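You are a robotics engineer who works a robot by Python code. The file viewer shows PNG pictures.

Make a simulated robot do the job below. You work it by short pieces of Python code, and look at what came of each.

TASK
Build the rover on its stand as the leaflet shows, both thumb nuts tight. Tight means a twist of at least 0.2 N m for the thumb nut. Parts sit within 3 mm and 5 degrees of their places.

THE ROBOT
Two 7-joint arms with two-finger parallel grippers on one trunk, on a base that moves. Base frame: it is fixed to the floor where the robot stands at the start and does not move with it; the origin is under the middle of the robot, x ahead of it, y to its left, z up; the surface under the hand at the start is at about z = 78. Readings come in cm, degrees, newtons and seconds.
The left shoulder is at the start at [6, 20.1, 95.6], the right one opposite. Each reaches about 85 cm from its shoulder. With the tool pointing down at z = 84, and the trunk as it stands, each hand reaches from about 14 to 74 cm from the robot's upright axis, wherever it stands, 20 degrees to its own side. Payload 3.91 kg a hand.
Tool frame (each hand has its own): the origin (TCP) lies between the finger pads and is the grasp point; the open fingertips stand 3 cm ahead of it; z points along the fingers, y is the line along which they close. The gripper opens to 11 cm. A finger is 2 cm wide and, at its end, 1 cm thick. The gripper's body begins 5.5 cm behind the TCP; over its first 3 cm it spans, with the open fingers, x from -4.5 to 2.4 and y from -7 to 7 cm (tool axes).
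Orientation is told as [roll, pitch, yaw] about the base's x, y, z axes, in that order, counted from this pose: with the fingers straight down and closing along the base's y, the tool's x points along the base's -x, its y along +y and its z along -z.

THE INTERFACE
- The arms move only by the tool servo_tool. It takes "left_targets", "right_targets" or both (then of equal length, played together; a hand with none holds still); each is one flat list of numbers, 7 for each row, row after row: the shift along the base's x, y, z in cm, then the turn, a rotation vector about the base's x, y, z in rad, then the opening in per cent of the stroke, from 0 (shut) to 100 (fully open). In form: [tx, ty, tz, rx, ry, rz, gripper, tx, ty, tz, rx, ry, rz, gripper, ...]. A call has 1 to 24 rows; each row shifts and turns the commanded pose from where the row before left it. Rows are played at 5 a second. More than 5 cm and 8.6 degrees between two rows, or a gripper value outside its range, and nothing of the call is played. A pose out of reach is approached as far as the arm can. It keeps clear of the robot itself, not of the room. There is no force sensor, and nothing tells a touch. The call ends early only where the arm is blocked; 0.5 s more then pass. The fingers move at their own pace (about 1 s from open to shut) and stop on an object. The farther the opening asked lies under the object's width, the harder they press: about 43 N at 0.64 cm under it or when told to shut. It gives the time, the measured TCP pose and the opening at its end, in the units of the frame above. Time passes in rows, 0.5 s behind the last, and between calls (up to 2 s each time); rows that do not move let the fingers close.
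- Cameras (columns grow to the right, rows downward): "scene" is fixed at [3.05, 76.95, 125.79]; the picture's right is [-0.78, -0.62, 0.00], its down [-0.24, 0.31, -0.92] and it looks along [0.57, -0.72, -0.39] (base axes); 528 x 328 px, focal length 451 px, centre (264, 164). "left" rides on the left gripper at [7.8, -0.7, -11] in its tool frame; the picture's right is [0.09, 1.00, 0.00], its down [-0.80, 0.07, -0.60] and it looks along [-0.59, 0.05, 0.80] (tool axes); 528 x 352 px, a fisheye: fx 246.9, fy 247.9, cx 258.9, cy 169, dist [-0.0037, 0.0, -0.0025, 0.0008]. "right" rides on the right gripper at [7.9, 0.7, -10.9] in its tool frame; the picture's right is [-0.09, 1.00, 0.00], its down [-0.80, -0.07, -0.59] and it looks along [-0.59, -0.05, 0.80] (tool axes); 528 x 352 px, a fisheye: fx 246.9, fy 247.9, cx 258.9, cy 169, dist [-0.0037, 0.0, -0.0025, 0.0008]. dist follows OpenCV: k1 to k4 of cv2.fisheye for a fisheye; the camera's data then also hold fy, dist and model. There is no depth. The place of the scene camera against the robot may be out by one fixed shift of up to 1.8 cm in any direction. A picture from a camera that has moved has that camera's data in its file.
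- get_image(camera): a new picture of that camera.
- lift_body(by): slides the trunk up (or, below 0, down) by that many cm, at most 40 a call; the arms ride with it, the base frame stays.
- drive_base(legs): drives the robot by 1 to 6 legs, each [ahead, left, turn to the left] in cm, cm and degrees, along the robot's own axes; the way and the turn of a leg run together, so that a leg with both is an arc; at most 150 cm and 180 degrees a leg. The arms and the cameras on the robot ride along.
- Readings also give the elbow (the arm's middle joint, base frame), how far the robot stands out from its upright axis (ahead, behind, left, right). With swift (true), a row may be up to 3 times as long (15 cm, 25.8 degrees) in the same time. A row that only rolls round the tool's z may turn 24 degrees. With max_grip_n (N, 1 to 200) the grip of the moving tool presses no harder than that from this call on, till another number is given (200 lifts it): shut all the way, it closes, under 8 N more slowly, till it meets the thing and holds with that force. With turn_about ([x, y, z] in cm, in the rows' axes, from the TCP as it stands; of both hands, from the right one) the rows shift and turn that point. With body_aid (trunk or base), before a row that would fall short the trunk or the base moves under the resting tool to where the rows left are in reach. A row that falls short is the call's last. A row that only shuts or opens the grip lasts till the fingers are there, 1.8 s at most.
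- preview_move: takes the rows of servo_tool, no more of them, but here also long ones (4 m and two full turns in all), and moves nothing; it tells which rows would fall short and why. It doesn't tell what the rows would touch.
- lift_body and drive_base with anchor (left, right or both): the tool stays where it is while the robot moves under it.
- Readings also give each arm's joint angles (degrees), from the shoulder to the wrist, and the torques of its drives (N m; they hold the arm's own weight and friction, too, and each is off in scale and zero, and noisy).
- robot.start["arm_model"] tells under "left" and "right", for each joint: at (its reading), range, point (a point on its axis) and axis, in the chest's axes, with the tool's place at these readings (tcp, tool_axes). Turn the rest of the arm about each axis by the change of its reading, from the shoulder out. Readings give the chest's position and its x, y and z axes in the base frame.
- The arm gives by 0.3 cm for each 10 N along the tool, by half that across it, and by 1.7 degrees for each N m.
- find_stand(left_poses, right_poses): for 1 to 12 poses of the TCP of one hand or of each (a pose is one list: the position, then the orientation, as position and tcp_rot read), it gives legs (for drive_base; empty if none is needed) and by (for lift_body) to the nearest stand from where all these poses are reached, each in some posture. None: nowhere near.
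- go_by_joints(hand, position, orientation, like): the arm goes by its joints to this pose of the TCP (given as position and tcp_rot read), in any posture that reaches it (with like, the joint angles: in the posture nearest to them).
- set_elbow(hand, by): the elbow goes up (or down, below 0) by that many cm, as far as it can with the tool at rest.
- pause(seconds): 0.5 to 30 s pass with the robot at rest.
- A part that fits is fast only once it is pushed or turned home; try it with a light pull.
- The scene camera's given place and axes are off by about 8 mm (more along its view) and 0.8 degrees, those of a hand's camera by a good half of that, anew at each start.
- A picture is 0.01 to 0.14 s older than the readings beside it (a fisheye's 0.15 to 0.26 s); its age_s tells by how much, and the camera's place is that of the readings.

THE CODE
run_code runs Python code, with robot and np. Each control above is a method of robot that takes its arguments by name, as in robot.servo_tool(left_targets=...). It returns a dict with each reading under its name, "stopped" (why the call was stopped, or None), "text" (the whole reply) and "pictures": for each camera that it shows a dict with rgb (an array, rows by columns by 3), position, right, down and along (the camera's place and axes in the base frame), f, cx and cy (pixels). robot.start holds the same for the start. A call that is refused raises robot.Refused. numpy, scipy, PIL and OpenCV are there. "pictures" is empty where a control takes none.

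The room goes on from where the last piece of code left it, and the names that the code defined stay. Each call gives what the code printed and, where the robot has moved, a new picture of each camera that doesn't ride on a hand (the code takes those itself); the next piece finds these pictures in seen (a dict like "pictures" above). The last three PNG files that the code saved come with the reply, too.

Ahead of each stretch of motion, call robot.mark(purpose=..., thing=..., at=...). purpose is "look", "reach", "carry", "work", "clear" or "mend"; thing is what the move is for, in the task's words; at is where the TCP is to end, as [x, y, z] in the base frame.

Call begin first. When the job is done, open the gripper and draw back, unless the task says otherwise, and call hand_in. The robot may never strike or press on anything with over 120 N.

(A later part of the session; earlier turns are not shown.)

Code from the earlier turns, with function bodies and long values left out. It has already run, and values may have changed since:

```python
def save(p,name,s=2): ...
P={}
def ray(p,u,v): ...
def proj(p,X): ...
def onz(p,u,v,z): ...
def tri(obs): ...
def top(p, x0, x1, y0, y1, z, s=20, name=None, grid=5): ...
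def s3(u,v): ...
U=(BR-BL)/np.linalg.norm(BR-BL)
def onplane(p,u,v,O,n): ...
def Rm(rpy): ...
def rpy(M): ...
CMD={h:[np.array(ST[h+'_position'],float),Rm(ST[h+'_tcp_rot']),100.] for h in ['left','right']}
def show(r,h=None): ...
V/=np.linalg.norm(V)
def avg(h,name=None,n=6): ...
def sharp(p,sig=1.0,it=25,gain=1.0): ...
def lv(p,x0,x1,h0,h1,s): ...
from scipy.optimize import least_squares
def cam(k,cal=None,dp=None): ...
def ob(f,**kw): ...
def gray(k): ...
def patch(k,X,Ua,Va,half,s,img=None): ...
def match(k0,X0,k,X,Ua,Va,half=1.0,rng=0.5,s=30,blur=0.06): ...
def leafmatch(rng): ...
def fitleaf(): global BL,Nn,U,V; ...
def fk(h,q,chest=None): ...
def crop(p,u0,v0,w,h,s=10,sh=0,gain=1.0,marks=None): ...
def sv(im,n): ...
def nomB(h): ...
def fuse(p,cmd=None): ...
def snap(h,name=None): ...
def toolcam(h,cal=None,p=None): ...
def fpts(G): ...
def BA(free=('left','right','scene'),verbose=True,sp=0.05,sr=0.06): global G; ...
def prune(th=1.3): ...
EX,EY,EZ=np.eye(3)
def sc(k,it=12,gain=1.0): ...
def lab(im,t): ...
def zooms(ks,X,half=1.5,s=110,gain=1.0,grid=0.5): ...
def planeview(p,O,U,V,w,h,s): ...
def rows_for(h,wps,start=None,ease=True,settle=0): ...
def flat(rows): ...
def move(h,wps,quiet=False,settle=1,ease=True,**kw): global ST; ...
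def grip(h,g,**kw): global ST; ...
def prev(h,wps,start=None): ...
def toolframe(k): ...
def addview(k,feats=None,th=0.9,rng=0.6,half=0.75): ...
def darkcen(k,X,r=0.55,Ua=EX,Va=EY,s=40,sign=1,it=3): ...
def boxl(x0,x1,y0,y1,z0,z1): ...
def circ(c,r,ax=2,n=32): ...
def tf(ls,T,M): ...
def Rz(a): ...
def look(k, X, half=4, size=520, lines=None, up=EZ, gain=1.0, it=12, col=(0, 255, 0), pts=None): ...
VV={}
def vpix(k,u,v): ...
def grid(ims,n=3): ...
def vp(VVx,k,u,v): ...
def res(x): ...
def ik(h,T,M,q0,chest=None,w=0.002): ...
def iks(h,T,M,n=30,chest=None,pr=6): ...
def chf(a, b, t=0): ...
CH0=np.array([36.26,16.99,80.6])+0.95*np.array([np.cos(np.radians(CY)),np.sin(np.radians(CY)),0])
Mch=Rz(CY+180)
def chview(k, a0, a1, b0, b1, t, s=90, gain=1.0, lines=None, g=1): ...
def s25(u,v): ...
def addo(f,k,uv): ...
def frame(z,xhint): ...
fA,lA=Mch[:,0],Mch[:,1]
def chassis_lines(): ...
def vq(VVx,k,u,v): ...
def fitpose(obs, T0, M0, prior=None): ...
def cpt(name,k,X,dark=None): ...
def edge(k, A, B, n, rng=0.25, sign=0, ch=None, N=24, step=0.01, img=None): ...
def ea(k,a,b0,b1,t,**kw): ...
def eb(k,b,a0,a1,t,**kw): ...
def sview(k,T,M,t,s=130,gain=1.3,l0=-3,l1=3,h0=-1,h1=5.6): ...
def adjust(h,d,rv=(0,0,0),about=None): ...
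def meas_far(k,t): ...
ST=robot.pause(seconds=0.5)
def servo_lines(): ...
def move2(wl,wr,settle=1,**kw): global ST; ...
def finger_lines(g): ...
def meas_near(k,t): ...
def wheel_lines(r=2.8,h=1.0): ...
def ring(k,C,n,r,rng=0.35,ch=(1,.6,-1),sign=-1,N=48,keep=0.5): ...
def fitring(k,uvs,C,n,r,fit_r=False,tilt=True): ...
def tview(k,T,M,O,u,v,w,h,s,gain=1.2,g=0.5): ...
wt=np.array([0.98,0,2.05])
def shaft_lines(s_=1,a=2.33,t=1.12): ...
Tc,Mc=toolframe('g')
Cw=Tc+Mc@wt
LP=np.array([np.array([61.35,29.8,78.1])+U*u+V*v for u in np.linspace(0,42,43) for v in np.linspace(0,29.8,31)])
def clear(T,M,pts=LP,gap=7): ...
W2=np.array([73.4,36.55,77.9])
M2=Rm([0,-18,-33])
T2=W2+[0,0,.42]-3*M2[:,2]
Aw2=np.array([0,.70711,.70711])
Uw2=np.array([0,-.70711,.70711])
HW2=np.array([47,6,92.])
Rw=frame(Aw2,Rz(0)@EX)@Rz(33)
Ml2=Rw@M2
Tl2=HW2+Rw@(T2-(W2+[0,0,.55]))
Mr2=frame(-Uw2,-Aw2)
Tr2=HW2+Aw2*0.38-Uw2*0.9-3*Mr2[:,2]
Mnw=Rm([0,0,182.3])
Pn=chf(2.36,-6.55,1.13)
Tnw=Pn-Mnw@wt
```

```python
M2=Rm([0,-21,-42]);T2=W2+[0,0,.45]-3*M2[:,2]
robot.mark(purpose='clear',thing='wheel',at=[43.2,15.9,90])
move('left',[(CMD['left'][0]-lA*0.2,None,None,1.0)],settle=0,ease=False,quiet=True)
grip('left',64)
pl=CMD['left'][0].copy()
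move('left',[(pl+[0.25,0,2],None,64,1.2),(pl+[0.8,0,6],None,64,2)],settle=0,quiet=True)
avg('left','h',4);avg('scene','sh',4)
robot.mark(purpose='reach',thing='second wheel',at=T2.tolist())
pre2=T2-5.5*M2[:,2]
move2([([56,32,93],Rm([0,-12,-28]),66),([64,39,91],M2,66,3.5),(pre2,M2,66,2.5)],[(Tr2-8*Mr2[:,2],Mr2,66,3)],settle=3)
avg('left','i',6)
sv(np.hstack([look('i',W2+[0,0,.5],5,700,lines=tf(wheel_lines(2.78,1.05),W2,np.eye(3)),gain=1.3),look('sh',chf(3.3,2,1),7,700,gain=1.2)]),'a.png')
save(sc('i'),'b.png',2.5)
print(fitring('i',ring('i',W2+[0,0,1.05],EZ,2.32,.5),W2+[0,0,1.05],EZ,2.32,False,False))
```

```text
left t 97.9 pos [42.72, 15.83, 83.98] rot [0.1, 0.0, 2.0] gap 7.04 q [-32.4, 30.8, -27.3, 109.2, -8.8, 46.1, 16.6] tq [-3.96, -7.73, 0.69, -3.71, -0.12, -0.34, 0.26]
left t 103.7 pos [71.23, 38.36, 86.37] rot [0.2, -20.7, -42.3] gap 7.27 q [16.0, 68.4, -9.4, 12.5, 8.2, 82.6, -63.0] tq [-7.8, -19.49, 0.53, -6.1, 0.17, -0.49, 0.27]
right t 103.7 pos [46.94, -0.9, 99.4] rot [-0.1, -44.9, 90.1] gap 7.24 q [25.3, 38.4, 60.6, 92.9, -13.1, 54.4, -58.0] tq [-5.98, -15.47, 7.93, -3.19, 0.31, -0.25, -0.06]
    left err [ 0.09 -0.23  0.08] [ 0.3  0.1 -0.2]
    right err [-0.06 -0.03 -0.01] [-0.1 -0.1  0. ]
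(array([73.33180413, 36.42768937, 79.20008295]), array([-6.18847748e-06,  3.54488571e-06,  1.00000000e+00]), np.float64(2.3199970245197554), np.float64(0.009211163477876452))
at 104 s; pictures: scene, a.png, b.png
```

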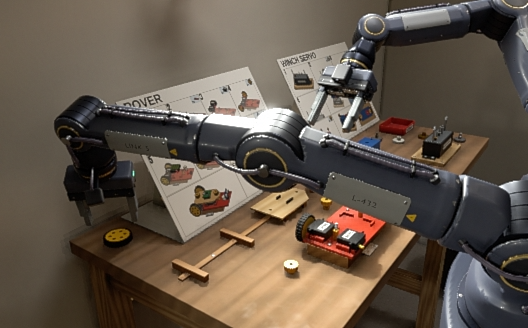

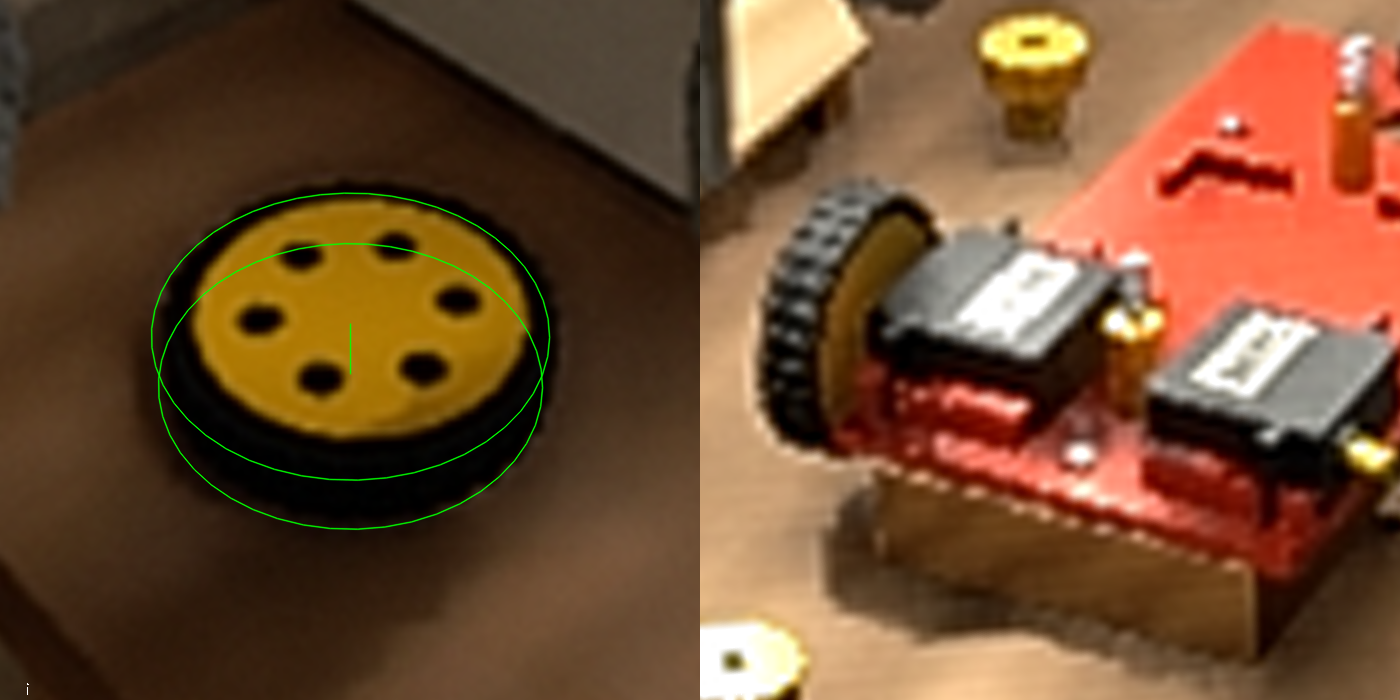

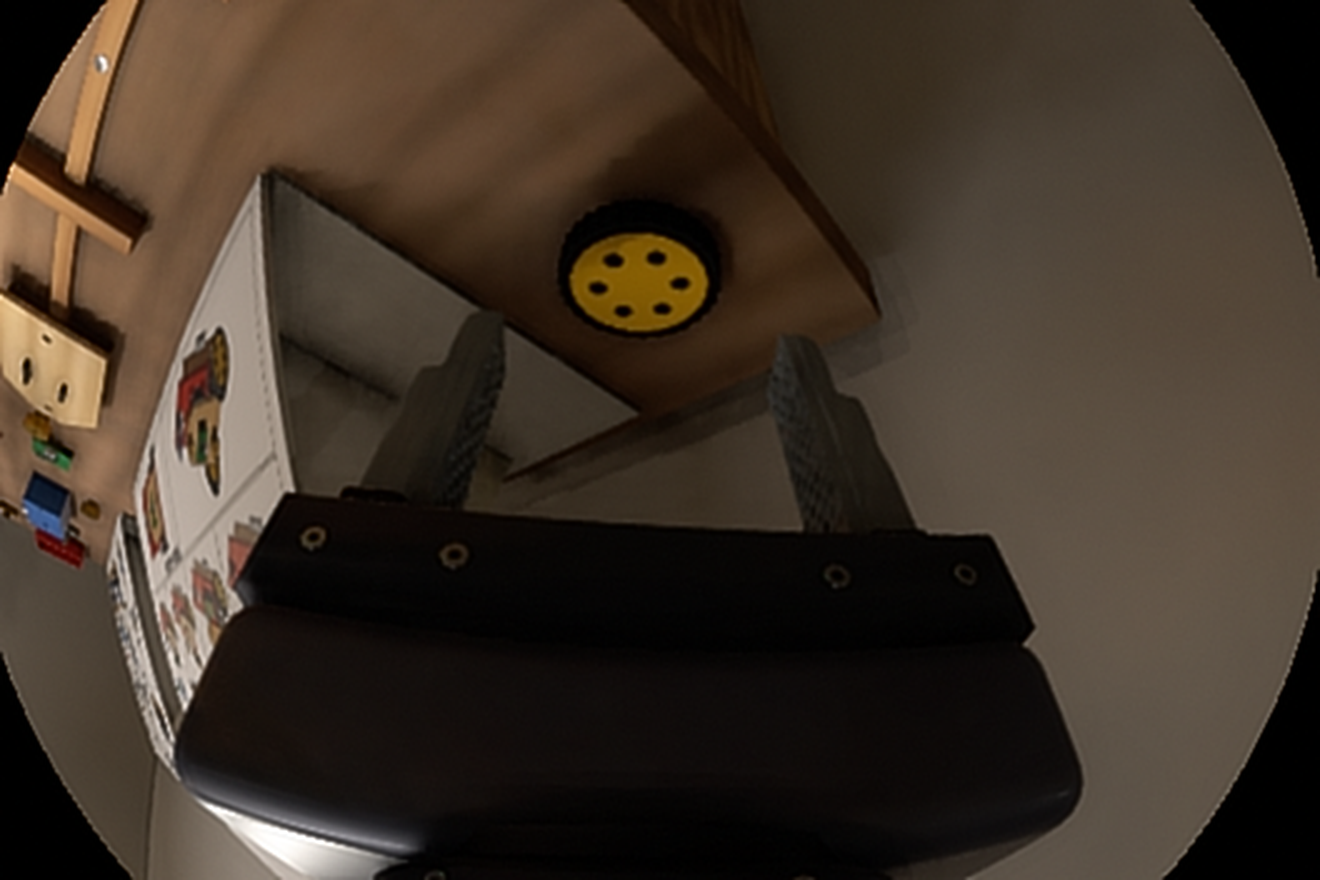

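```python
W2=np.array([73.42,36.36,78.03]);T2=W2+[0,0,.45]-3*M2[:,2]+M2[:,2]*0.0
move('left',[(T2+[-0.05,0.15,-0.03],M2,64,1.6)],settle=0)
grip('left',38)
avg('left','j',4)
Rw=frame(Aw2,EX)@Rz(42);Ml2=Rw@M2;Tl2=HW2+Rw@(T2-(W2+[0,0,.55]))
if 5.2<ST['left_finger_gap']<5.8:
    robot.mark(purpose='carry',thing='second wheel',at=Tl2.tolist())
    w_=[(T2-4.5*M2[:,2],M2,None,1.8),([62,37,91],M2,None,3.5),(Tl2+[2,7,2],Ml2,None,3.5,7),(Tl2,Ml2,None,2.5)]
    move('left',w_,settle=3)
    avg('left','k',4);avg('right','R16',6)
    MW=frame(Aw2,EX)
    sv(np.hstack([crop(P['j'],190,70,140,110,5,8,2),crop(P['k'],190,70,140,110,5,8,1.3)]),'a.png')
    sv(np.hstack([look(k,HW2,4.5,750,lines=tf(wheel_lines(2.78,1.08),HW2-Aw2*.54,MW),up=Uw2,gain=1.4) for k in ['k','R16']]),'c.png')
    C_,n_,r_,e_=fitring('k',ring('k',HW2+Aw2*.54,Aw2,2.32,.5),HW2+Aw2*.54,Aw2,2.32);print('outer',C_-HW2-Aw2*.54,n_,e_)
    C_,n_,r_,e_=fitring('R16',ring('R16',HW2-Aw2*.54,Aw2,2.32,.7),HW2-Aw2*.54,Aw2,2.32);print('inner',C_-HW2+Aw2*.54,n_,e_)
```

```text
left t 105.3 pos [72.6, 37.05, 81.23] rot [0.0, -20.8, -42.2] gap 7.06 q [16.6, 76.2, -9.1, 6.0, 8.1, 81.3, -62.4] tq [-7.06, -20.18, 0.38, -6.47, 0.2, -0.43, 0.21]
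   cmd [72.57 37.23 81.25] [ -0. -21. -42.] err [ 0.03 -0.18 -0.02] [ 0.1  0.1 -0.2] 6 rows
left t 106.3 pos [72.62, 37.05, 81.21] rot [-0.1, -20.9, -42.2] gap 5.45 q [16.7, 76.8, -8.9, 4.9, 8.2, 81.9, -62.4] tq [-7.31, -20.39, 0.45, -6.06, 0.24, -0.52, 0.23]
left t 111.7 pos [45.82, 7.76, 94.04] rot [-47.0, -14.6, 14.7] gap 5.45 q [-5.1, 16.1, 0.2, 115.7, 44.1, 31.2, -25.4] tq [-3.27, -7.9, 2.33, -4.74, 0.3, -0.11, 0.26]
   cmd [45.92  7.91 93.91] [-47.  -14.7  15.2] err [-0.1  -0.15  0.13] [-0.1  0.1 -0.5] 23 rows
outer [-0.00895477 -0.26738725  0.03805682] [6.69748959e-04 7.07035845e-01 7.07177393e-01] 0.03473137541808947
inner [-0.24566183 -0.31249046  0.12917398] [0.01590113 0.6954619  0.71838702] 0.053271159671986784
at 112 s; pictures: scene, a.png, c.png
```

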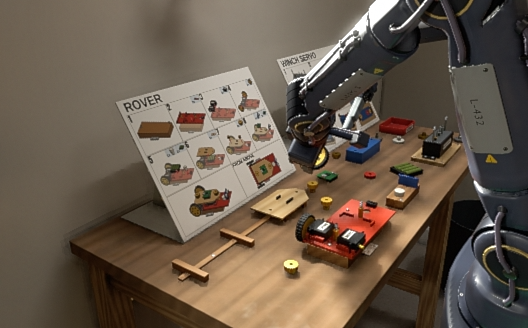

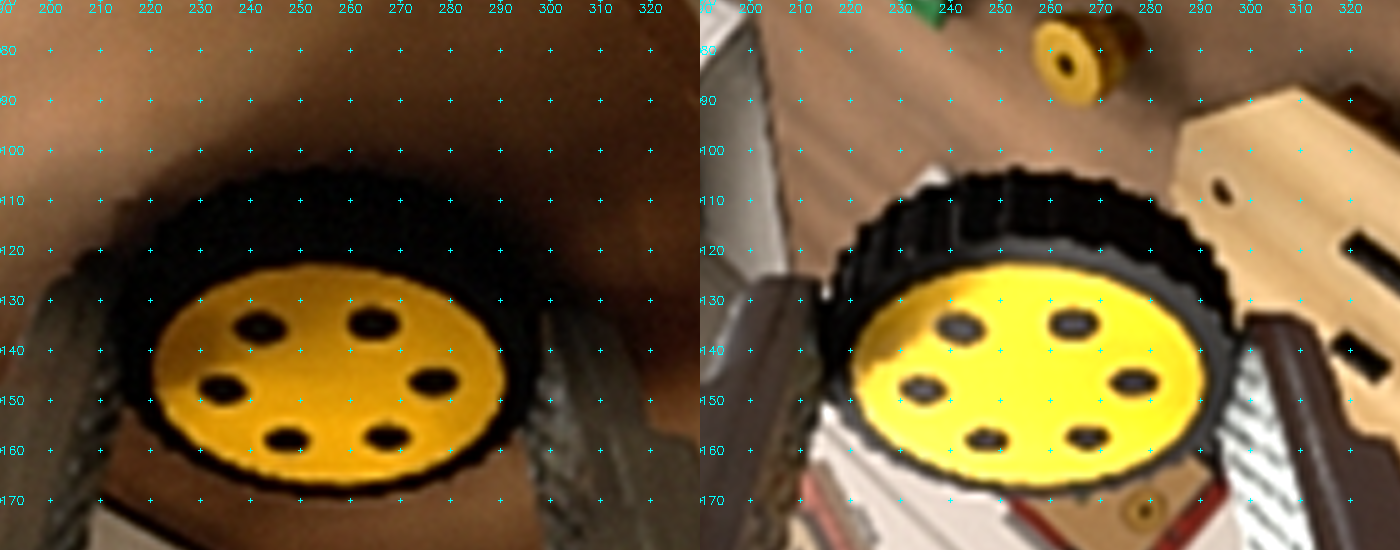

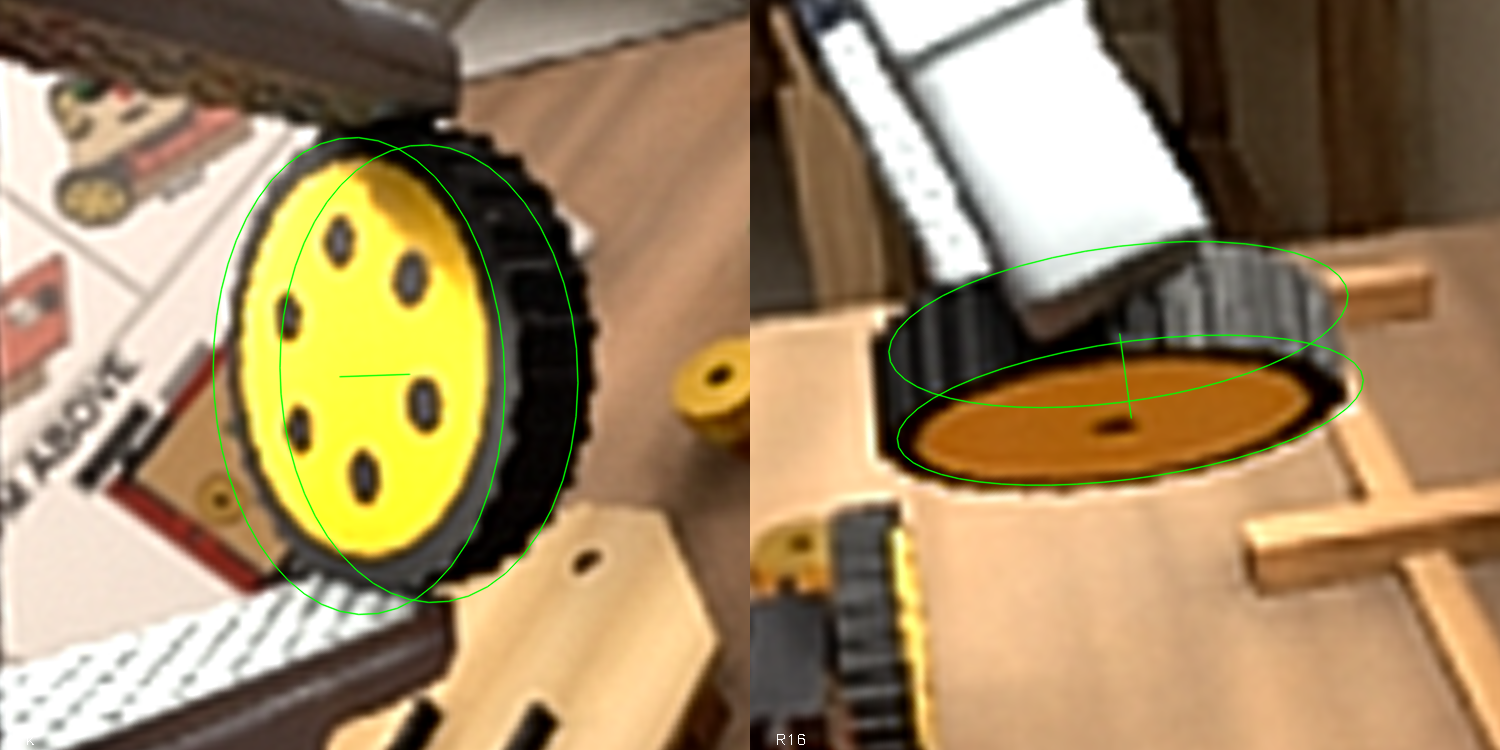

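```python
Tr2b=Tr2+[-0.13,-0.24,0.08]
robot.mark(purpose='reach',thing='second wheel',at=Tr2b.tolist())
move('right',[(Tr2b-2*Mr2[:,2],Mr2,66,2.6),(Tr2b,Mr2,66,1.2)],settle=0)
grip('right',38)
if 5.2<ST['right_finger_gap']<5.8:
    robot.mark(purpose='clear',thing='second wheel',at=(Tl2+Aw2*6).tolist())
    grip('left',62)
    move('left',[(Tl2+Aw2*5.5,Ml2,62,2.0)],settle=3)
    avg('left','l',6);avg('right','R17',6)
    Tb,Mb=toolframe('R17');Cc=Tb+Mb@wt
    for rr in (2.30,2.32):
        C_,n_,r_,e_=fitring('R17',ring('R17',Cc,Aw2,2.32,.5),Cc,Aw2,rr);print('inner',Mb.T@(C_-Tb),Mb.T@n_,e_)
    C_,n_,r_,e_=fitring('l',ring('l',Cc+Aw2*1.05,Aw2,2.32,.5,ch=(1,1,-1)),Cc+Aw2*1.05,Aw2,2.32);print('outer',Mb.T@(C_-Tb),Mb.T@n_,e_)
    sv(np.vstack([tview('l',Tb,Mb,[-0.97,-4.5,0],[0,1,0],[0,0,1],9,4.5,130),tview('R17',Tb,Mb,[0.97,-4.5,0],[0,1,0],[0,0,1],9,4.5,130,1.5)]),'a.png')
```

```text
right t 113.2 pos [46.81, 4.57, 93.91] rot [-0.2, -44.8, 90.1] gap 7.24 q [17.3, 45.9, 54.8, 95.6, -19.6, 43.8, -53.3] tq [-6.43, -16.04, 8.36, -2.82, 0.19, -0.38, -0.11]
   cmd [46.87  4.54 93.83] [  0. -45.  90.] err [-0.06  0.03  0.08] [-0.2 -0.1 -0. ] 6 rows
right t 114.2 pos [46.83, 4.6, 93.93] rot [-0.3, -44.8, 90.0] gap 5.47 q [17.2, 45.9, 54.7, 95.6, -19.6, 43.7, -53.2] tq [-7.3, -16.59, 9.03, -2.0, 0.4, -0.03, -0.05]
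left t 115.0 pos [45.99, 7.6, 94.01] rot [-46.6, -15.1, 15.1] gap 6.84 q [-5.5, 16.0, 0.2, 115.8, 43.8, 30.6, -24.9] tq [-3.67, -8.04, 2.31, -4.3, 0.36, -0.31, 0.25]
left t 116.9 pos [46.05, 11.59, 97.95] rot [-46.6, -15.1, 15.1] gap 6.84 q [-4.4, 10.2, -3.2, 112.0, 37.1, 40.4, -19.2] tq [-3.2, -6.88, 2.45, -4.99, 0.48, -0.35, 0.23]
   cmd [45.92 11.8  97.8 ] [-47.  -14.7  15.2] err [ 0.13 -0.21  0.15] [ 0.5 -0.3  0. ] 9 rows
inner [0.92866249 0.01469295 2.15095087] [-0.99989348 -0.01162352  0.0088275 ] 0.008105839042106213
inner [0.87247126 0.00797038 2.26843   ] [-0.99989347 -0.01162054  0.00883207] 0.008176605893214384
outer [-0.16980572 -0.18693628  1.98438218] [-0.99982952 -0.0177626  -0.00504143] 0.016024087263198976
at 117 s; pictures: scene, a.png
```

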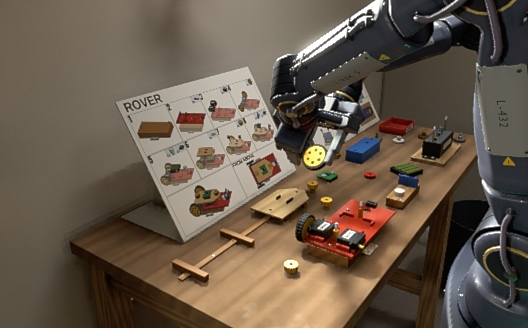

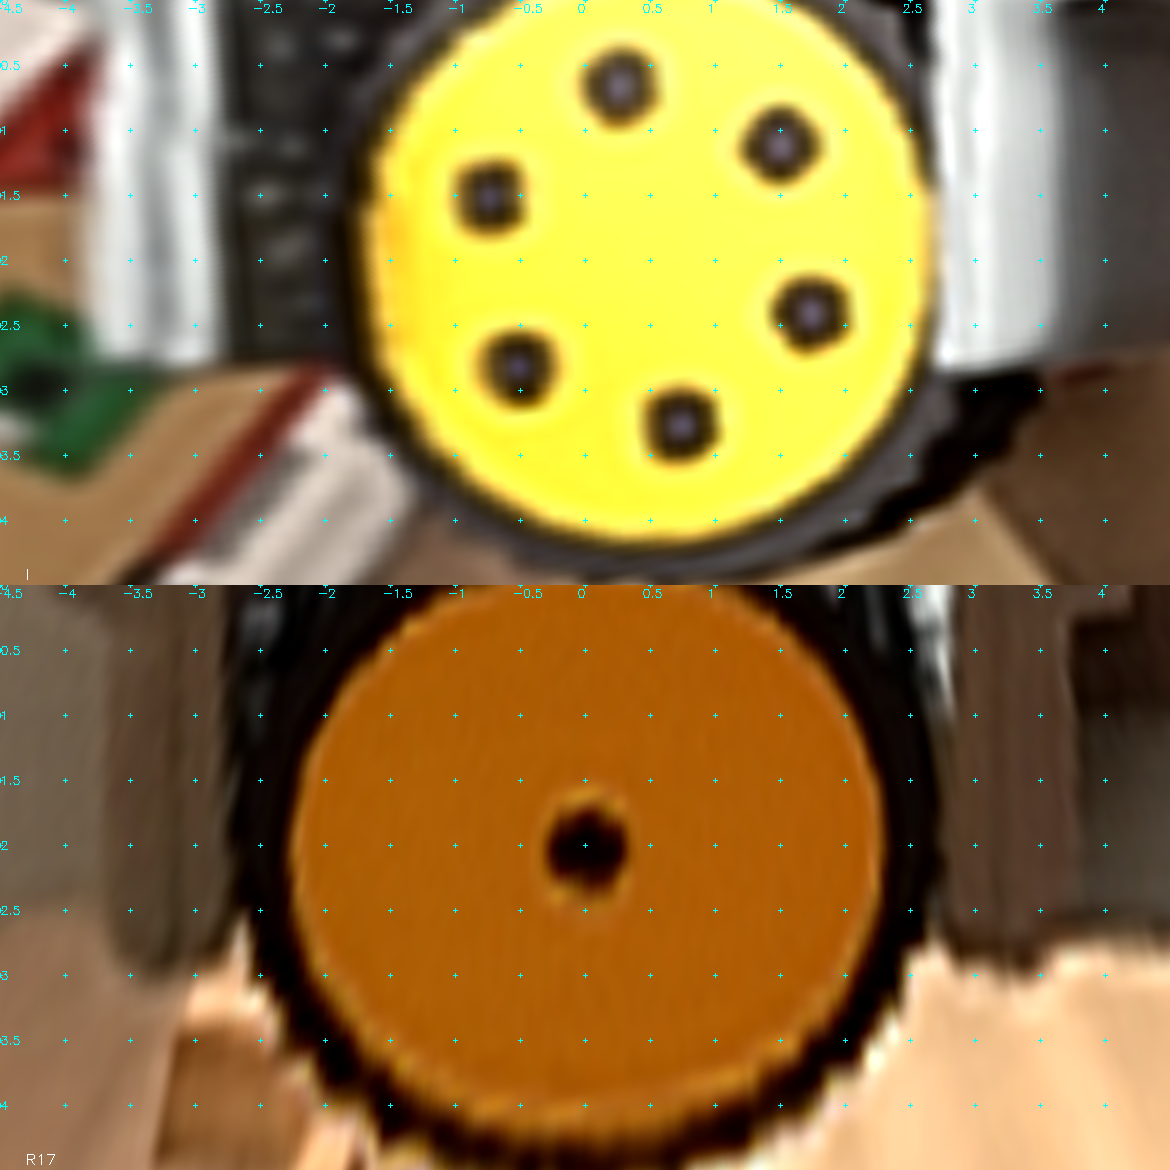

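```python
wt2=np.array([0.94,0,2.12])
Mpk=Rm([0,-35,-85]);Tpk=np.array([34,30,93.5])
prev('left',[(Tpk,Mpk)])
robot.mark(purpose='clear',thing='second wheel',at=Tpk.tolist())
move('left',[([42,24,97],Rm([0,-38,-60]),62,3.5),(Tpk,Mpk,62,3.5)],settle=0)
Pn=chf(2.36,-6.6,1.13);Tnw=Pn-Mnw@wt2;print(Tnw)
w_=[([38,10,93],[0,-22,140],None,3),(Tnw+[-0.6,0,5.5],Mnw,None,3),(Tnw+[-0.3,0,0.8],Mnw,None,1.8),(Tnw,Mnw,None,0.8)]
prev('right',w_)
```

```text
every row is in reach
left t 120.2 pos [34.09, 29.84, 93.48] rot [0.0, -35.3, -85.4] gap 6.84 q [17.5, 4.0, -12.7, 109.7, 16.2, 72.3, -121.7] tq [-2.21, -5.97, 1.66, -4.57, 0.33, 0.16, 0.23]
   cmd [34.  30.  93.5] [ -0. -35. -85.] err [ 0.09 -0.16 -0.02] [-0.3 -0.  -0.4] 15 rows
[28.78178462 15.28196576 83.95      ]
every row is in reach
at 120 s; pictures: scene
```

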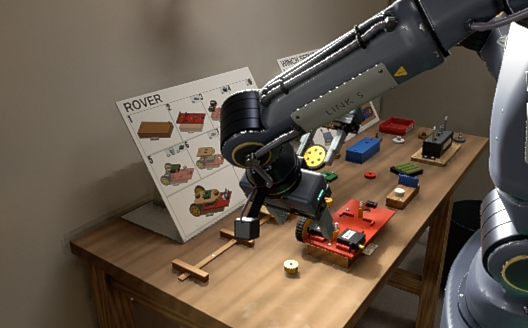

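```python
robot.mark(purpose='carry',thing='second wheel',at=(Tnw+lA*1.3).tolist())
move('right',w_,settle=3)
avg('right','R18',6);avg('left','m',8)
Tc,Mc=toolframe('R18');Cw=Tc+Mc@wt2;print(Mch.T@(Cw-CH0),Cw)
print('cam',np.round(Mch.T@(cam('R18')['position']-CH0),2))
print('rear',ea('R18',0.05,-4,1,0),'front',ea('R18',20.05,-4.5,-2,0),'near',eb('R18',-5,9,19,0),'servo',ea('R18',1.36,-4.5,-1.5,2),ea('R18',5.36,-4.5,-1.5,2),eb('R18',-1.2,1.6,5,2),eb('R18',-4.95,3.8,5.2,2))
wl=tf(wheel_lines(2.32,1.08),Cw,frame(-Mc[:,0],EY))
sv(np.hstack([chview('R18',0,6,-8,-2,1.05,125,1.5,g=0.5),look('m',chf(2.33,-5.5,1.1),3.2,750,lines=tf(shaft_lines(-1,2.36),CH0,Mch)+wl,gain=1.5)]),'a.png')
```

```text
right t 125.1 pos [28.68, 15.36, 83.87] rot [0.0, 0.1, -177.8] gap 5.47 q [-25.3, 61.4, 48.6, 97.6, -55.2, 70.1, -83.8] tq [-5.12, -17.36, 7.55, -2.54, -0.14, 0.06, -0.06]
   cmd [28.78 15.28 83.95] [   0.     0.  -177.7] err [-0.1   0.08 -0.08] [ 0.  -0.1 -0.1] 22 rows
[ 2.24286897 -6.69539402  1.04976891] [29.62106879 15.43295033 81.74976891]
cam [ 3.02 -0.27 14.54]
rear -0.035 front 19.936 near -4.979 servo 1.264 5.253 -1.013 -4.899
at 125 s; pictures: scene, a.png
```

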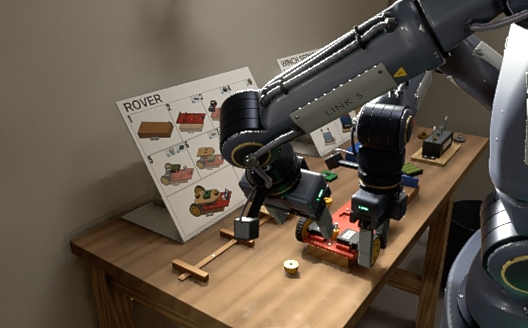

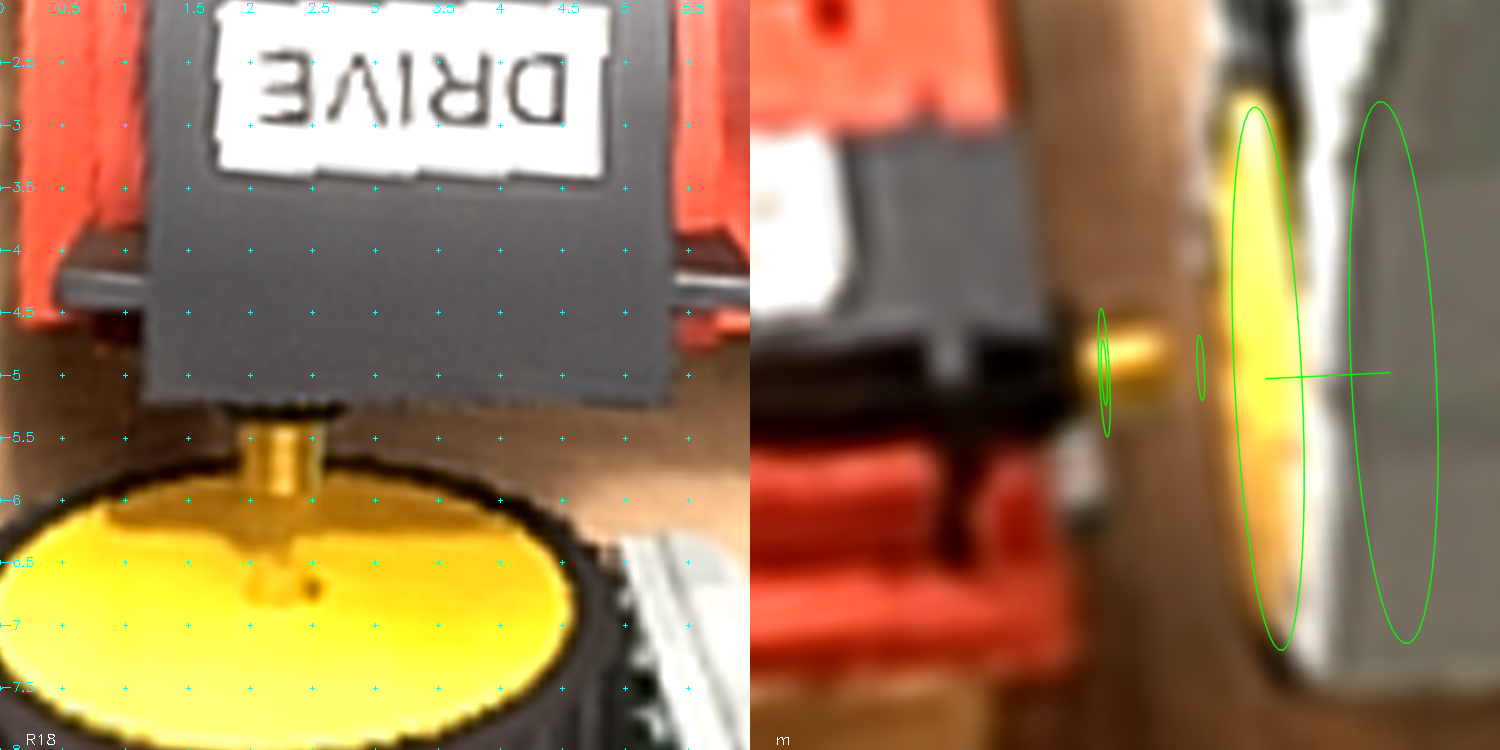

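```python
robot.mark(purpose='work',thing='second wheel',at=(Tnw+lA*1.4).tolist())
q_,M_=adjust('right',lA*.35+EZ*.05)
move('right',[(q_,M_,None,0.18,2),(q_+lA*0.65,M_,None,0.16)],settle=3)
avg('right','R19',6);avg('left','n',8)
Tc,Mc=toolframe('R19');Cw=Tc+Mc@wt2;print(Mch.T@(Cw-CH0),Cw)
print('servo',ea('R19',1.36,-4.5,-1.5,2),ea('R19',5.36,-4.5,-1.5,2),eb('R19',-1.2,1.6,5,2),eb('R19',-4.95,3.8,5.2,2))
sv(np.hstack([chview('R19',0,6,-8,-2,1.05,125,1.1,g=0.5),look('n',chf(2.33,-5.5,1.1),3.2,750,gain=1.2)]),'a.png')
```

```text
right t 127.2 pos [29.68, 15.35, 84.0] rot [0.0, 0.1, -177.8] gap 5.47 q [-24.7, 61.6, 48.4, 96.2, -55.2, 70.6, -85.4] tq [-5.39, -17.54, 7.6, -2.37, -0.13, 0.05, -0.05]
   cmd [29.78 15.32 84.  ] [   0.     0.  -177.7] err [-0.1   0.03  0.  ] [ 0.  -0.1 -0.1] 10 rows
[ 2.27886804 -5.68341848  1.10900743] [30.63367608 15.43706245 81.80900743]
servo 1.292 5.266 -1.1 -4.875
at 127 s; pictures: scene, a.png
```

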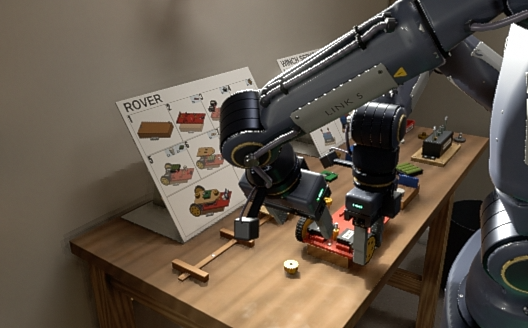

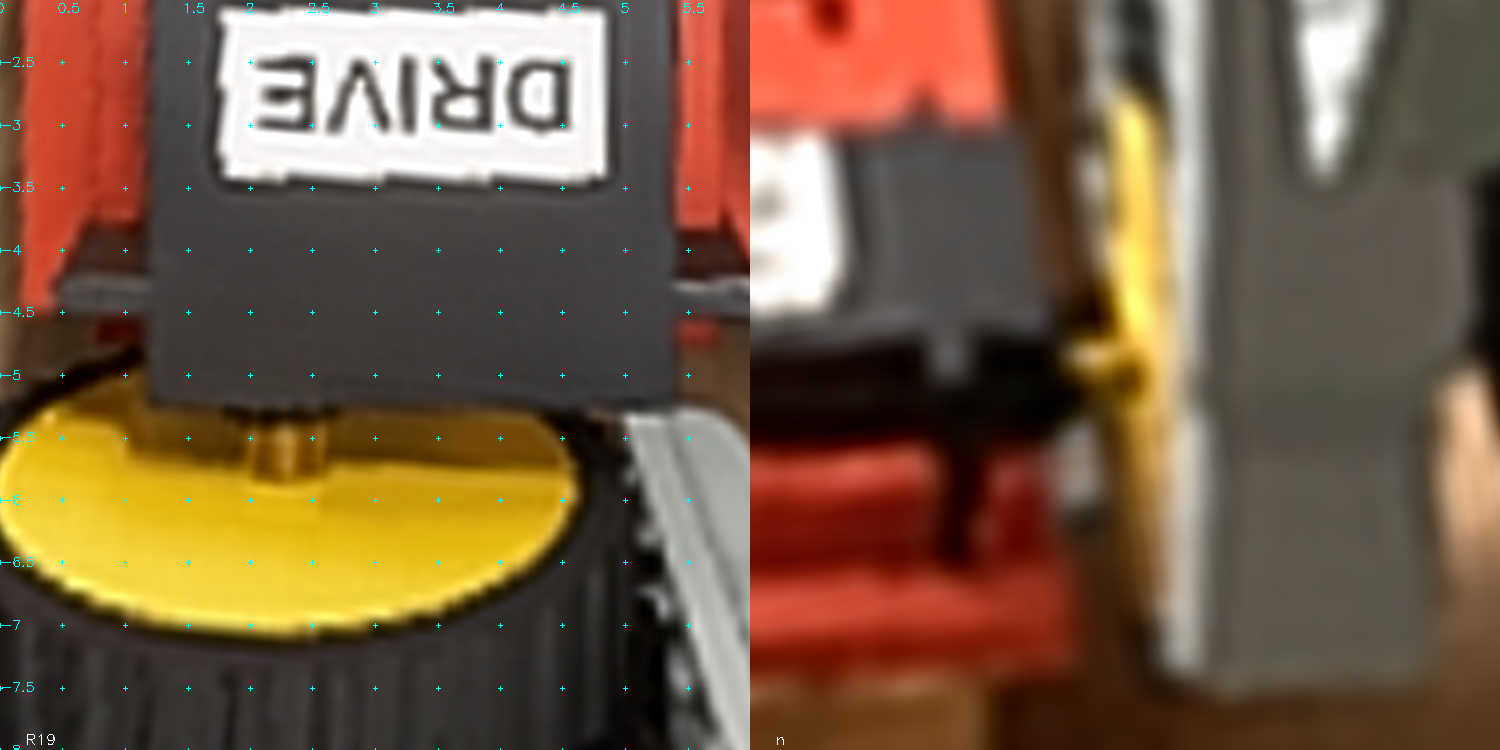

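```python
move('right',[(CMD['right'][0]+lA*1.05,None,None,0.17)],settle=3)
avg('right','R20',6);avg('left','o',8)
Tc,Mc=toolframe('R20');Cw=Tc+Mc@wt2;print(Mch.T@(Cw-CH0),Cw)
print('servo',ea('R20',1.36,-4.5,-1.5,2),ea('R20',5.36,-4.5,-1.5,2),eb('R20',-1.1,1.6,5,2),eb('R20',-4.85,3.8,5.2,2))
sv(np.hstack([chview('R20',0,6,-8,-2,1.05,125,1.1,g=0.5),look('o',chf(2.33,-5.5,1.1),3.2,750,gain=1.2)]),'a.png')
```

```text
right t 129.3 pos [30.35, 15.31, 84.0] rot [0.1, -0.4, -177.5] gap 5.47 q [-24.3, 62.0, 48.2, 95.0, -54.8, 71.2, -87.1] tq [-1.57, -18.9, 4.02, -4.88, -1.83, -0.1, -0.09]
   cmd [30.83 15.36 84.  ] [   0.     0.  -177.7] err [-0.48 -0.05  0.  ] [-0.1  0.4  0.2] 10 rows
[ 2.34339339 -5.10558103  1.14924447] [31.21361584 15.39547508 81.84924447]
servo 1.365 5.355 -1.044 -4.897
at 129 s; pictures: scene, a.png
```

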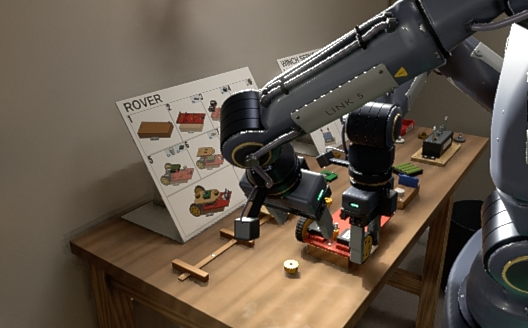

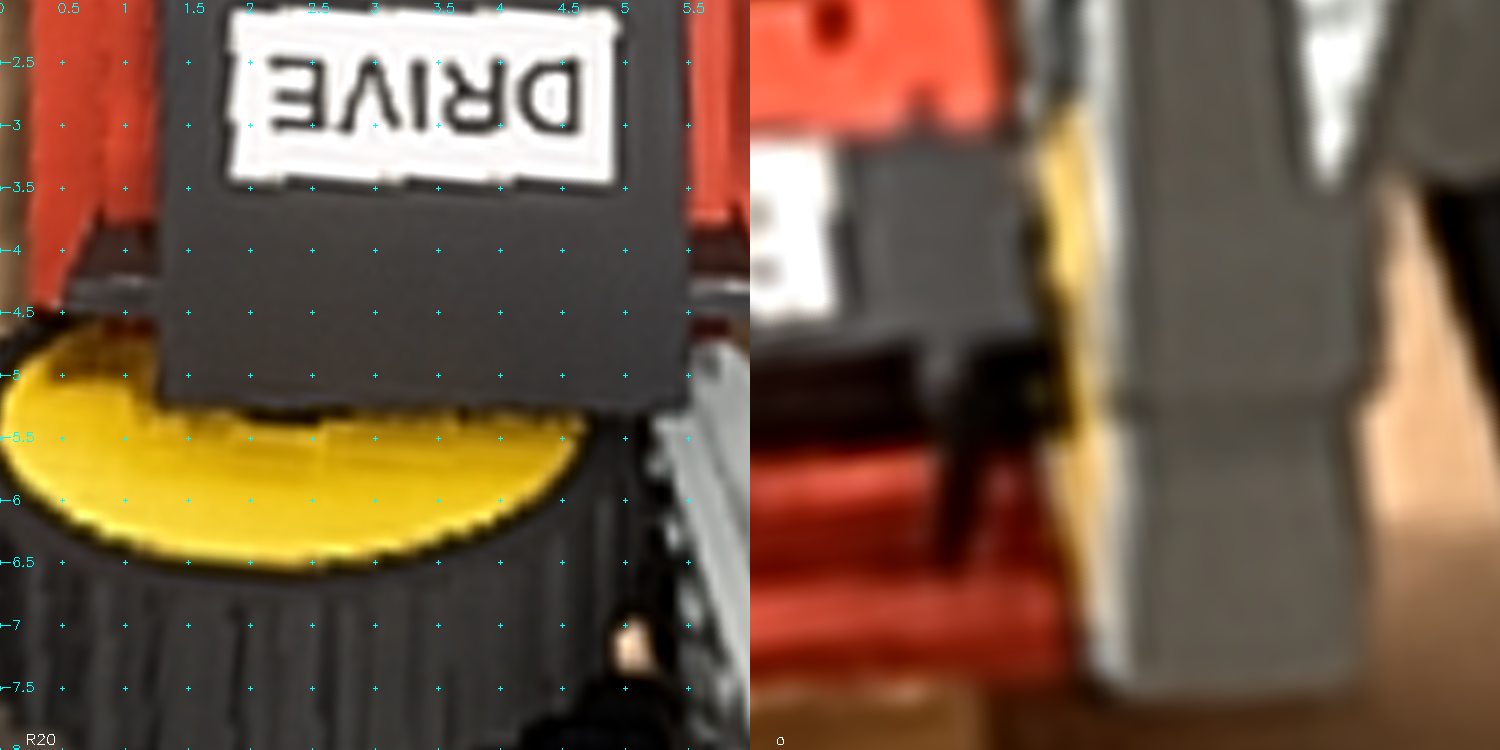

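```python
move('right',[(CMD['right'][0]-lA*0.8,None,None,0.22)],settle=3)
avg('right','R21',6)
Tc,Mc=toolframe('R21');Cw=Tc+Mc@wt2;print(Mch.T@(Cw-CH0),Cw)
print('servo',ea('R21',1.36,-4.5,-1.5,2),ea('R21',5.36,-4.5,-1.5,2),eb('R21',-1.2,1.6,5,2),eb('R21',-5,3.8,5.2,2))
sv(np.hstack([crop(P['R20'],190,30,140,150,5,8),crop(P['R21'],190,30,140,150,5,8)]),'a.png')
BT=np.array([40,-28.3,78.])
sv(grid([look(k,BT+[0,0,1],5,gain=1.5) for k in ['right0','R7','scene1','b','rL','left0']]),'b.png');VB=dict(VV)
```

```text
right t 130.8 pos [29.96, 15.37, 84.0] rot [-0.1, 0.2, -177.6] gap 5.47 q [-24.1, 62.1, 49.0, 95.9, -56.0, 71.3, -85.6] tq [-5.81, -15.93, 7.77, -1.82, 0.22, 0.02, -0.02]
   cmd [30.03 15.33 84.  ] [   0.     0.  -177.7] err [-0.07  0.04  0.  ] [ 0.1 -0.2  0.1] 7 rows
[ 2.28672059 -5.31625891  1.15696199] [31.00085855 15.44375875 81.85696199]
servo 1.303 5.305 -1.27 -5.12
at 131 s; pictures: scene, a.png, b.png
```

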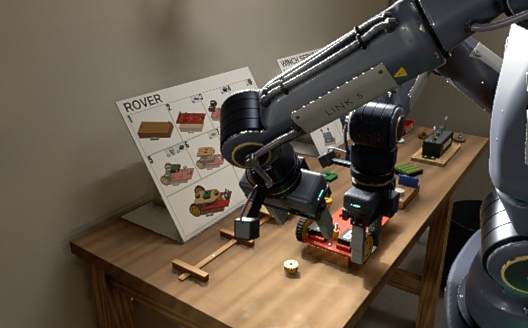

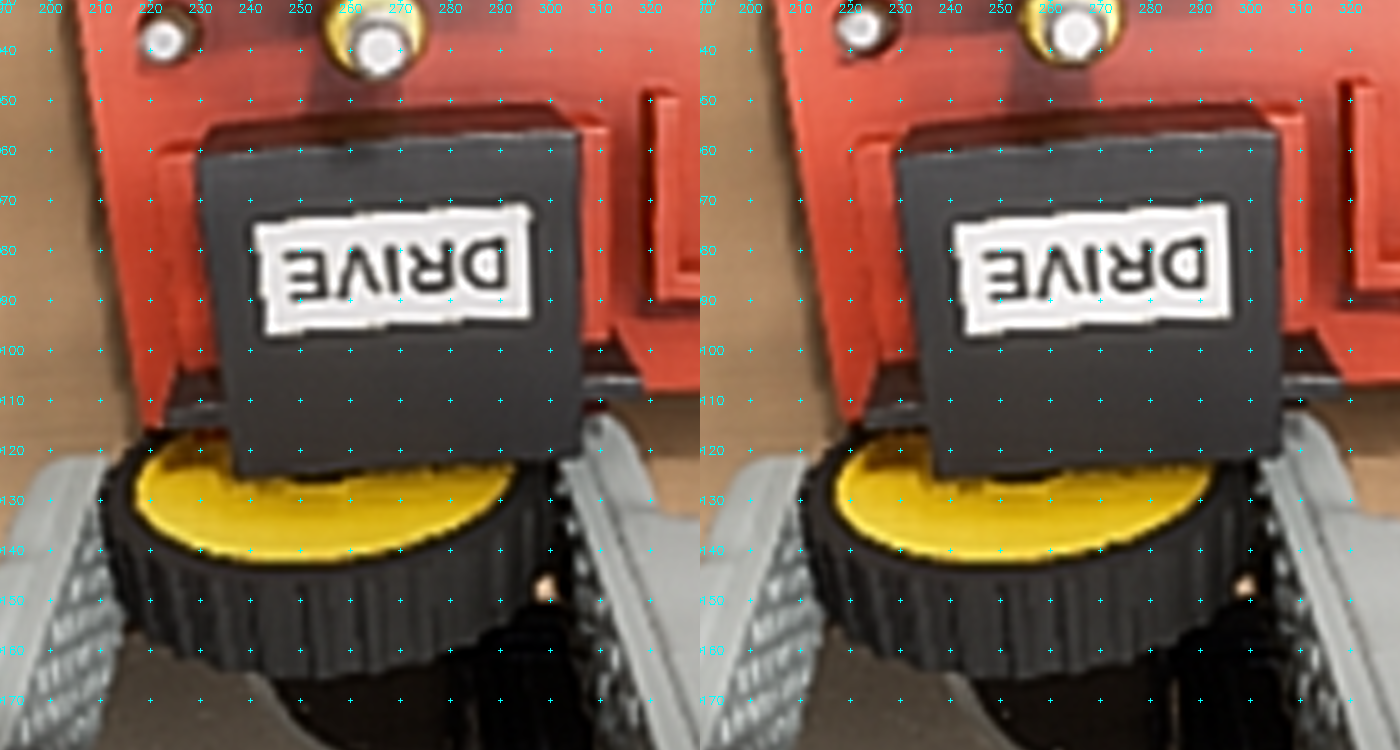

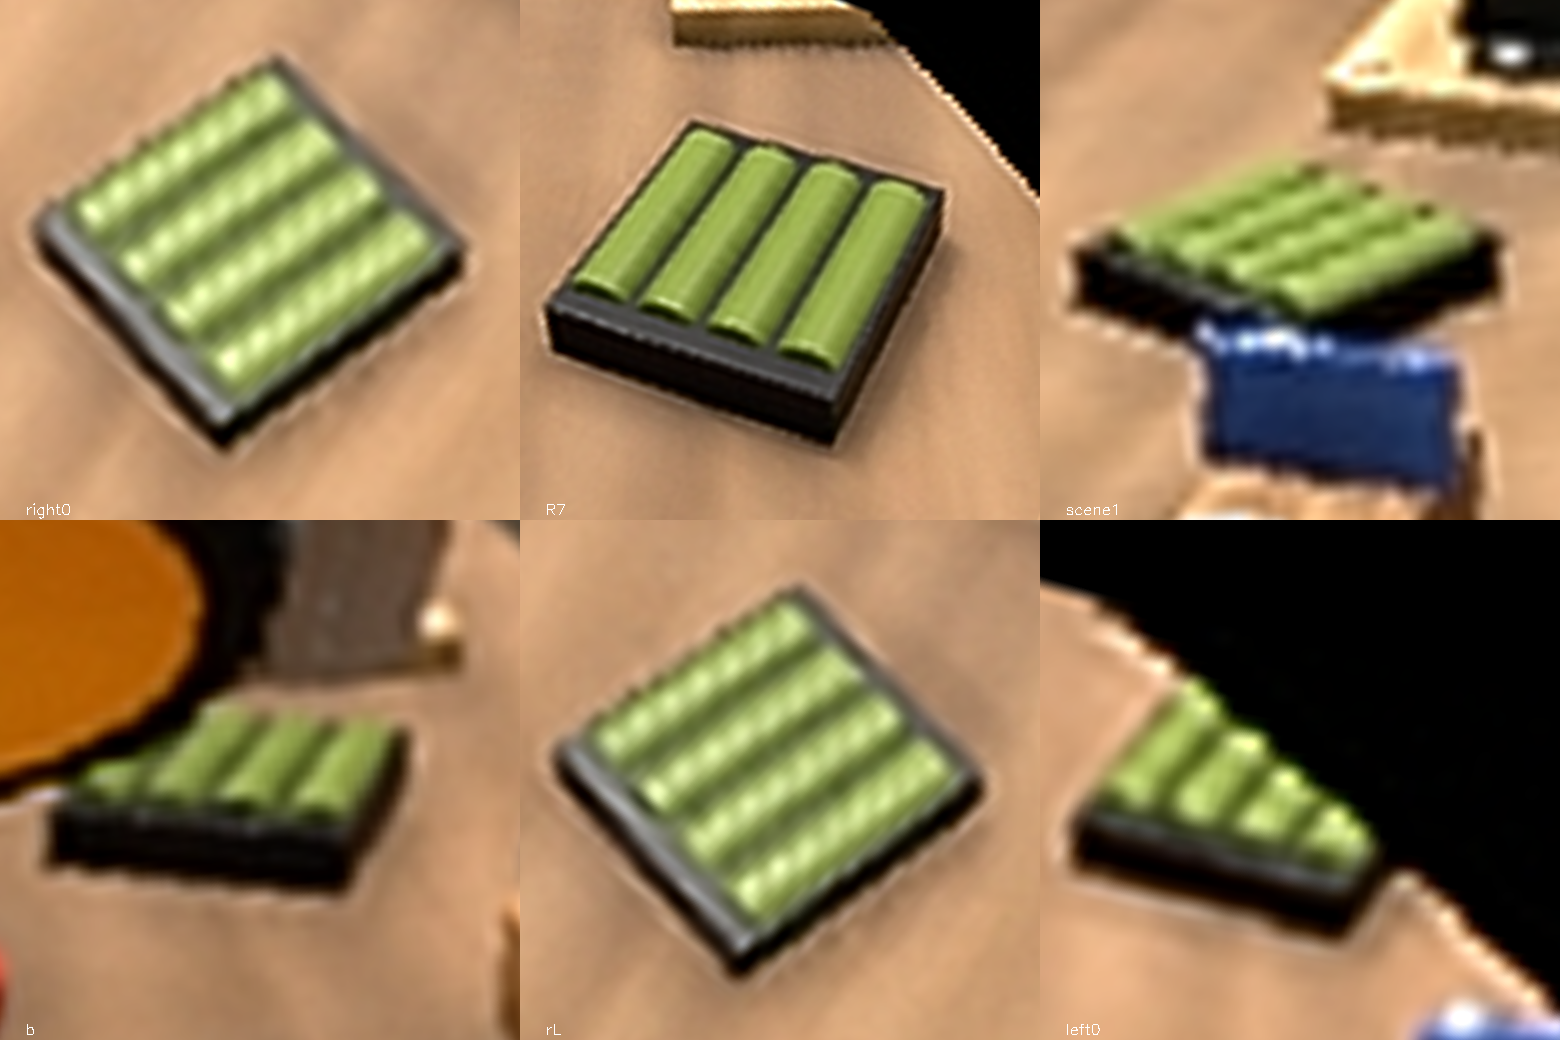

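```python
ob_=[('R7',545,305,1,1,1),('R7',838,402,-1,1,1),('R7',944,190,-1,-1,1),('R7',692,120,1,-1,1),('R7',550,351,1,1,0),('R7',833,447,-1,1,0),
('right0',35,222,1,1,1),('right0',222,425,-1,1,1),('right0',467,245,-1,-1,1),('right0',277,55,1,-1,1),('right0',225,450,-1,1,0),
('b',50,812,1,1,1),('b',350,832,-1,1,1),('b',410,733,-1,-1,1),('b',47,865,1,1,0),('b',348,892,-1,1,0)]
def res(x): return np.concatenate([proj(cam(k),Rz(x[3])@np.array([a*x[4],b*x[5],c*x[6]])+x[:3])-vp(VB,k,u,v) for k,u,v,a,b,c in ob_])
s=least_squares(res,[40,-28.3,78,-23,2.9,3.1,1.2],loss='soft_l1',f_scale=.5);print(np.round(s.x,2),np.sqrt((s.fun**2).mean()))
BT=s.x[:3].copy();BYaw=s.x[3]
Mb_=Rm([0,0,BYaw+180]);Tb_=BT+[0,0,3.3]
prev('right',[(CMD['right'][0]+[0,0,7],None),(Tb_+[0,0,8],Mb_),(Tb_,Mb_),(Tb_+[0,0,8],Mb_),(chf(9.75,0,10),[0,0,92.3]),(chf(9.75,0,3.3),[0,0,92.3])])
```

```text
[ 40.46 -28.63  77.99 -22.12   2.88   3.07   1.13] 0.4605281254369459
every row is in reach
at 131 s; pictures: scene
```

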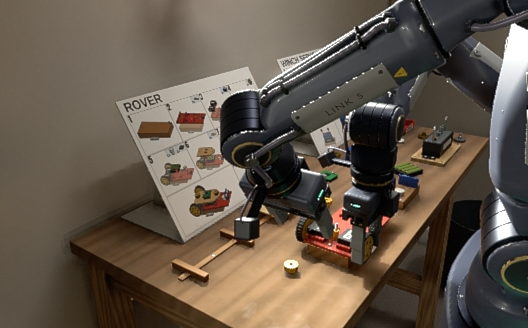

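```python
robot.mark(purpose='clear',thing='second wheel',at=[29.8,15.3,90])
move('right',[(CMD['right'][0]+lA*0.22,None,None,1.0)],settle=0,ease=False,quiet=True)
grip('right',64)
pr=CMD['right'][0].copy()
move('right',[(pr+[-0.25,0,2],None,64,1.2),(pr+[-0.5,0,6],None,64,2)],settle=0,quiet=True,ease=False)
robot.mark(purpose='reach',thing='battery pack',at=Tb_.tolist())
move('right',[([34,3,93],[0,0,175],72),([39,-20,93],[0,0,163],72)],settle=3)
avg('right','R22',6);avg('left','p',6)
move('right',[(Tb_+[0,0.5,7],Mb_,72,3),(Tb_+[0,0,3],Mb_,72,2)],settle=3)
avg('right','R23',6)
def bat_lines(): return boxl(-2.9,2.9,-3.1,3.1,0,1.15)
sv(np.hstack([look('R23',BT+[0,0,.6],5,700,lines=tf(bat_lines(),BT,Rz(BYaw)),gain=1.5),look('p',chf(3.3,0,1),8,700,gain=1.1)]),'a.png')
save(sc('R22'),'b.png',2.5)
```

```text
right t 132.1 pos [30.16, 15.4, 83.97] rot [0.0, 0.1, -177.7] gap 7.04 q [-24.1, 62.2, 48.9, 95.6, -55.9, 71.4, -85.8] tq [-5.48, -17.49, 7.97, -2.56, -0.07, 0.14, -0.09]
right t 136.7 pos [38.86, -20.04, 93.08] rot [0.0, 0.0, 163.1] gap 7.95 q [41.0, 21.0, 63.6, 109.8, -39.1, 73.8, -125.1] tq [-4.22, -11.45, 5.66, -3.44, -0.11, 0.04, -0.03]
   cmd [ 39. -20.  93.] [  0.   0. 163.] err [-0.14 -0.04  0.08] [0.  0.  0.1] 15 rows
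right t 139.5 pos [40.35, -28.68, 84.34] rot [0.0, 0.0, 158.1] gap 7.95 q [51.4, 28.4, 55.1, 112.0, -50.3, 62.4, -128.8] tq [-4.82, -13.72, 6.0, -2.37, -0.18, 0.03, -0.04]
   cmd [ 40.46 -28.63  84.29] [  0.    0.  157.9] err [-0.11 -0.05  0.05] [0.  0.  0.2] 11 rows
at 140 s; pictures: scene, a.png, b.png
```

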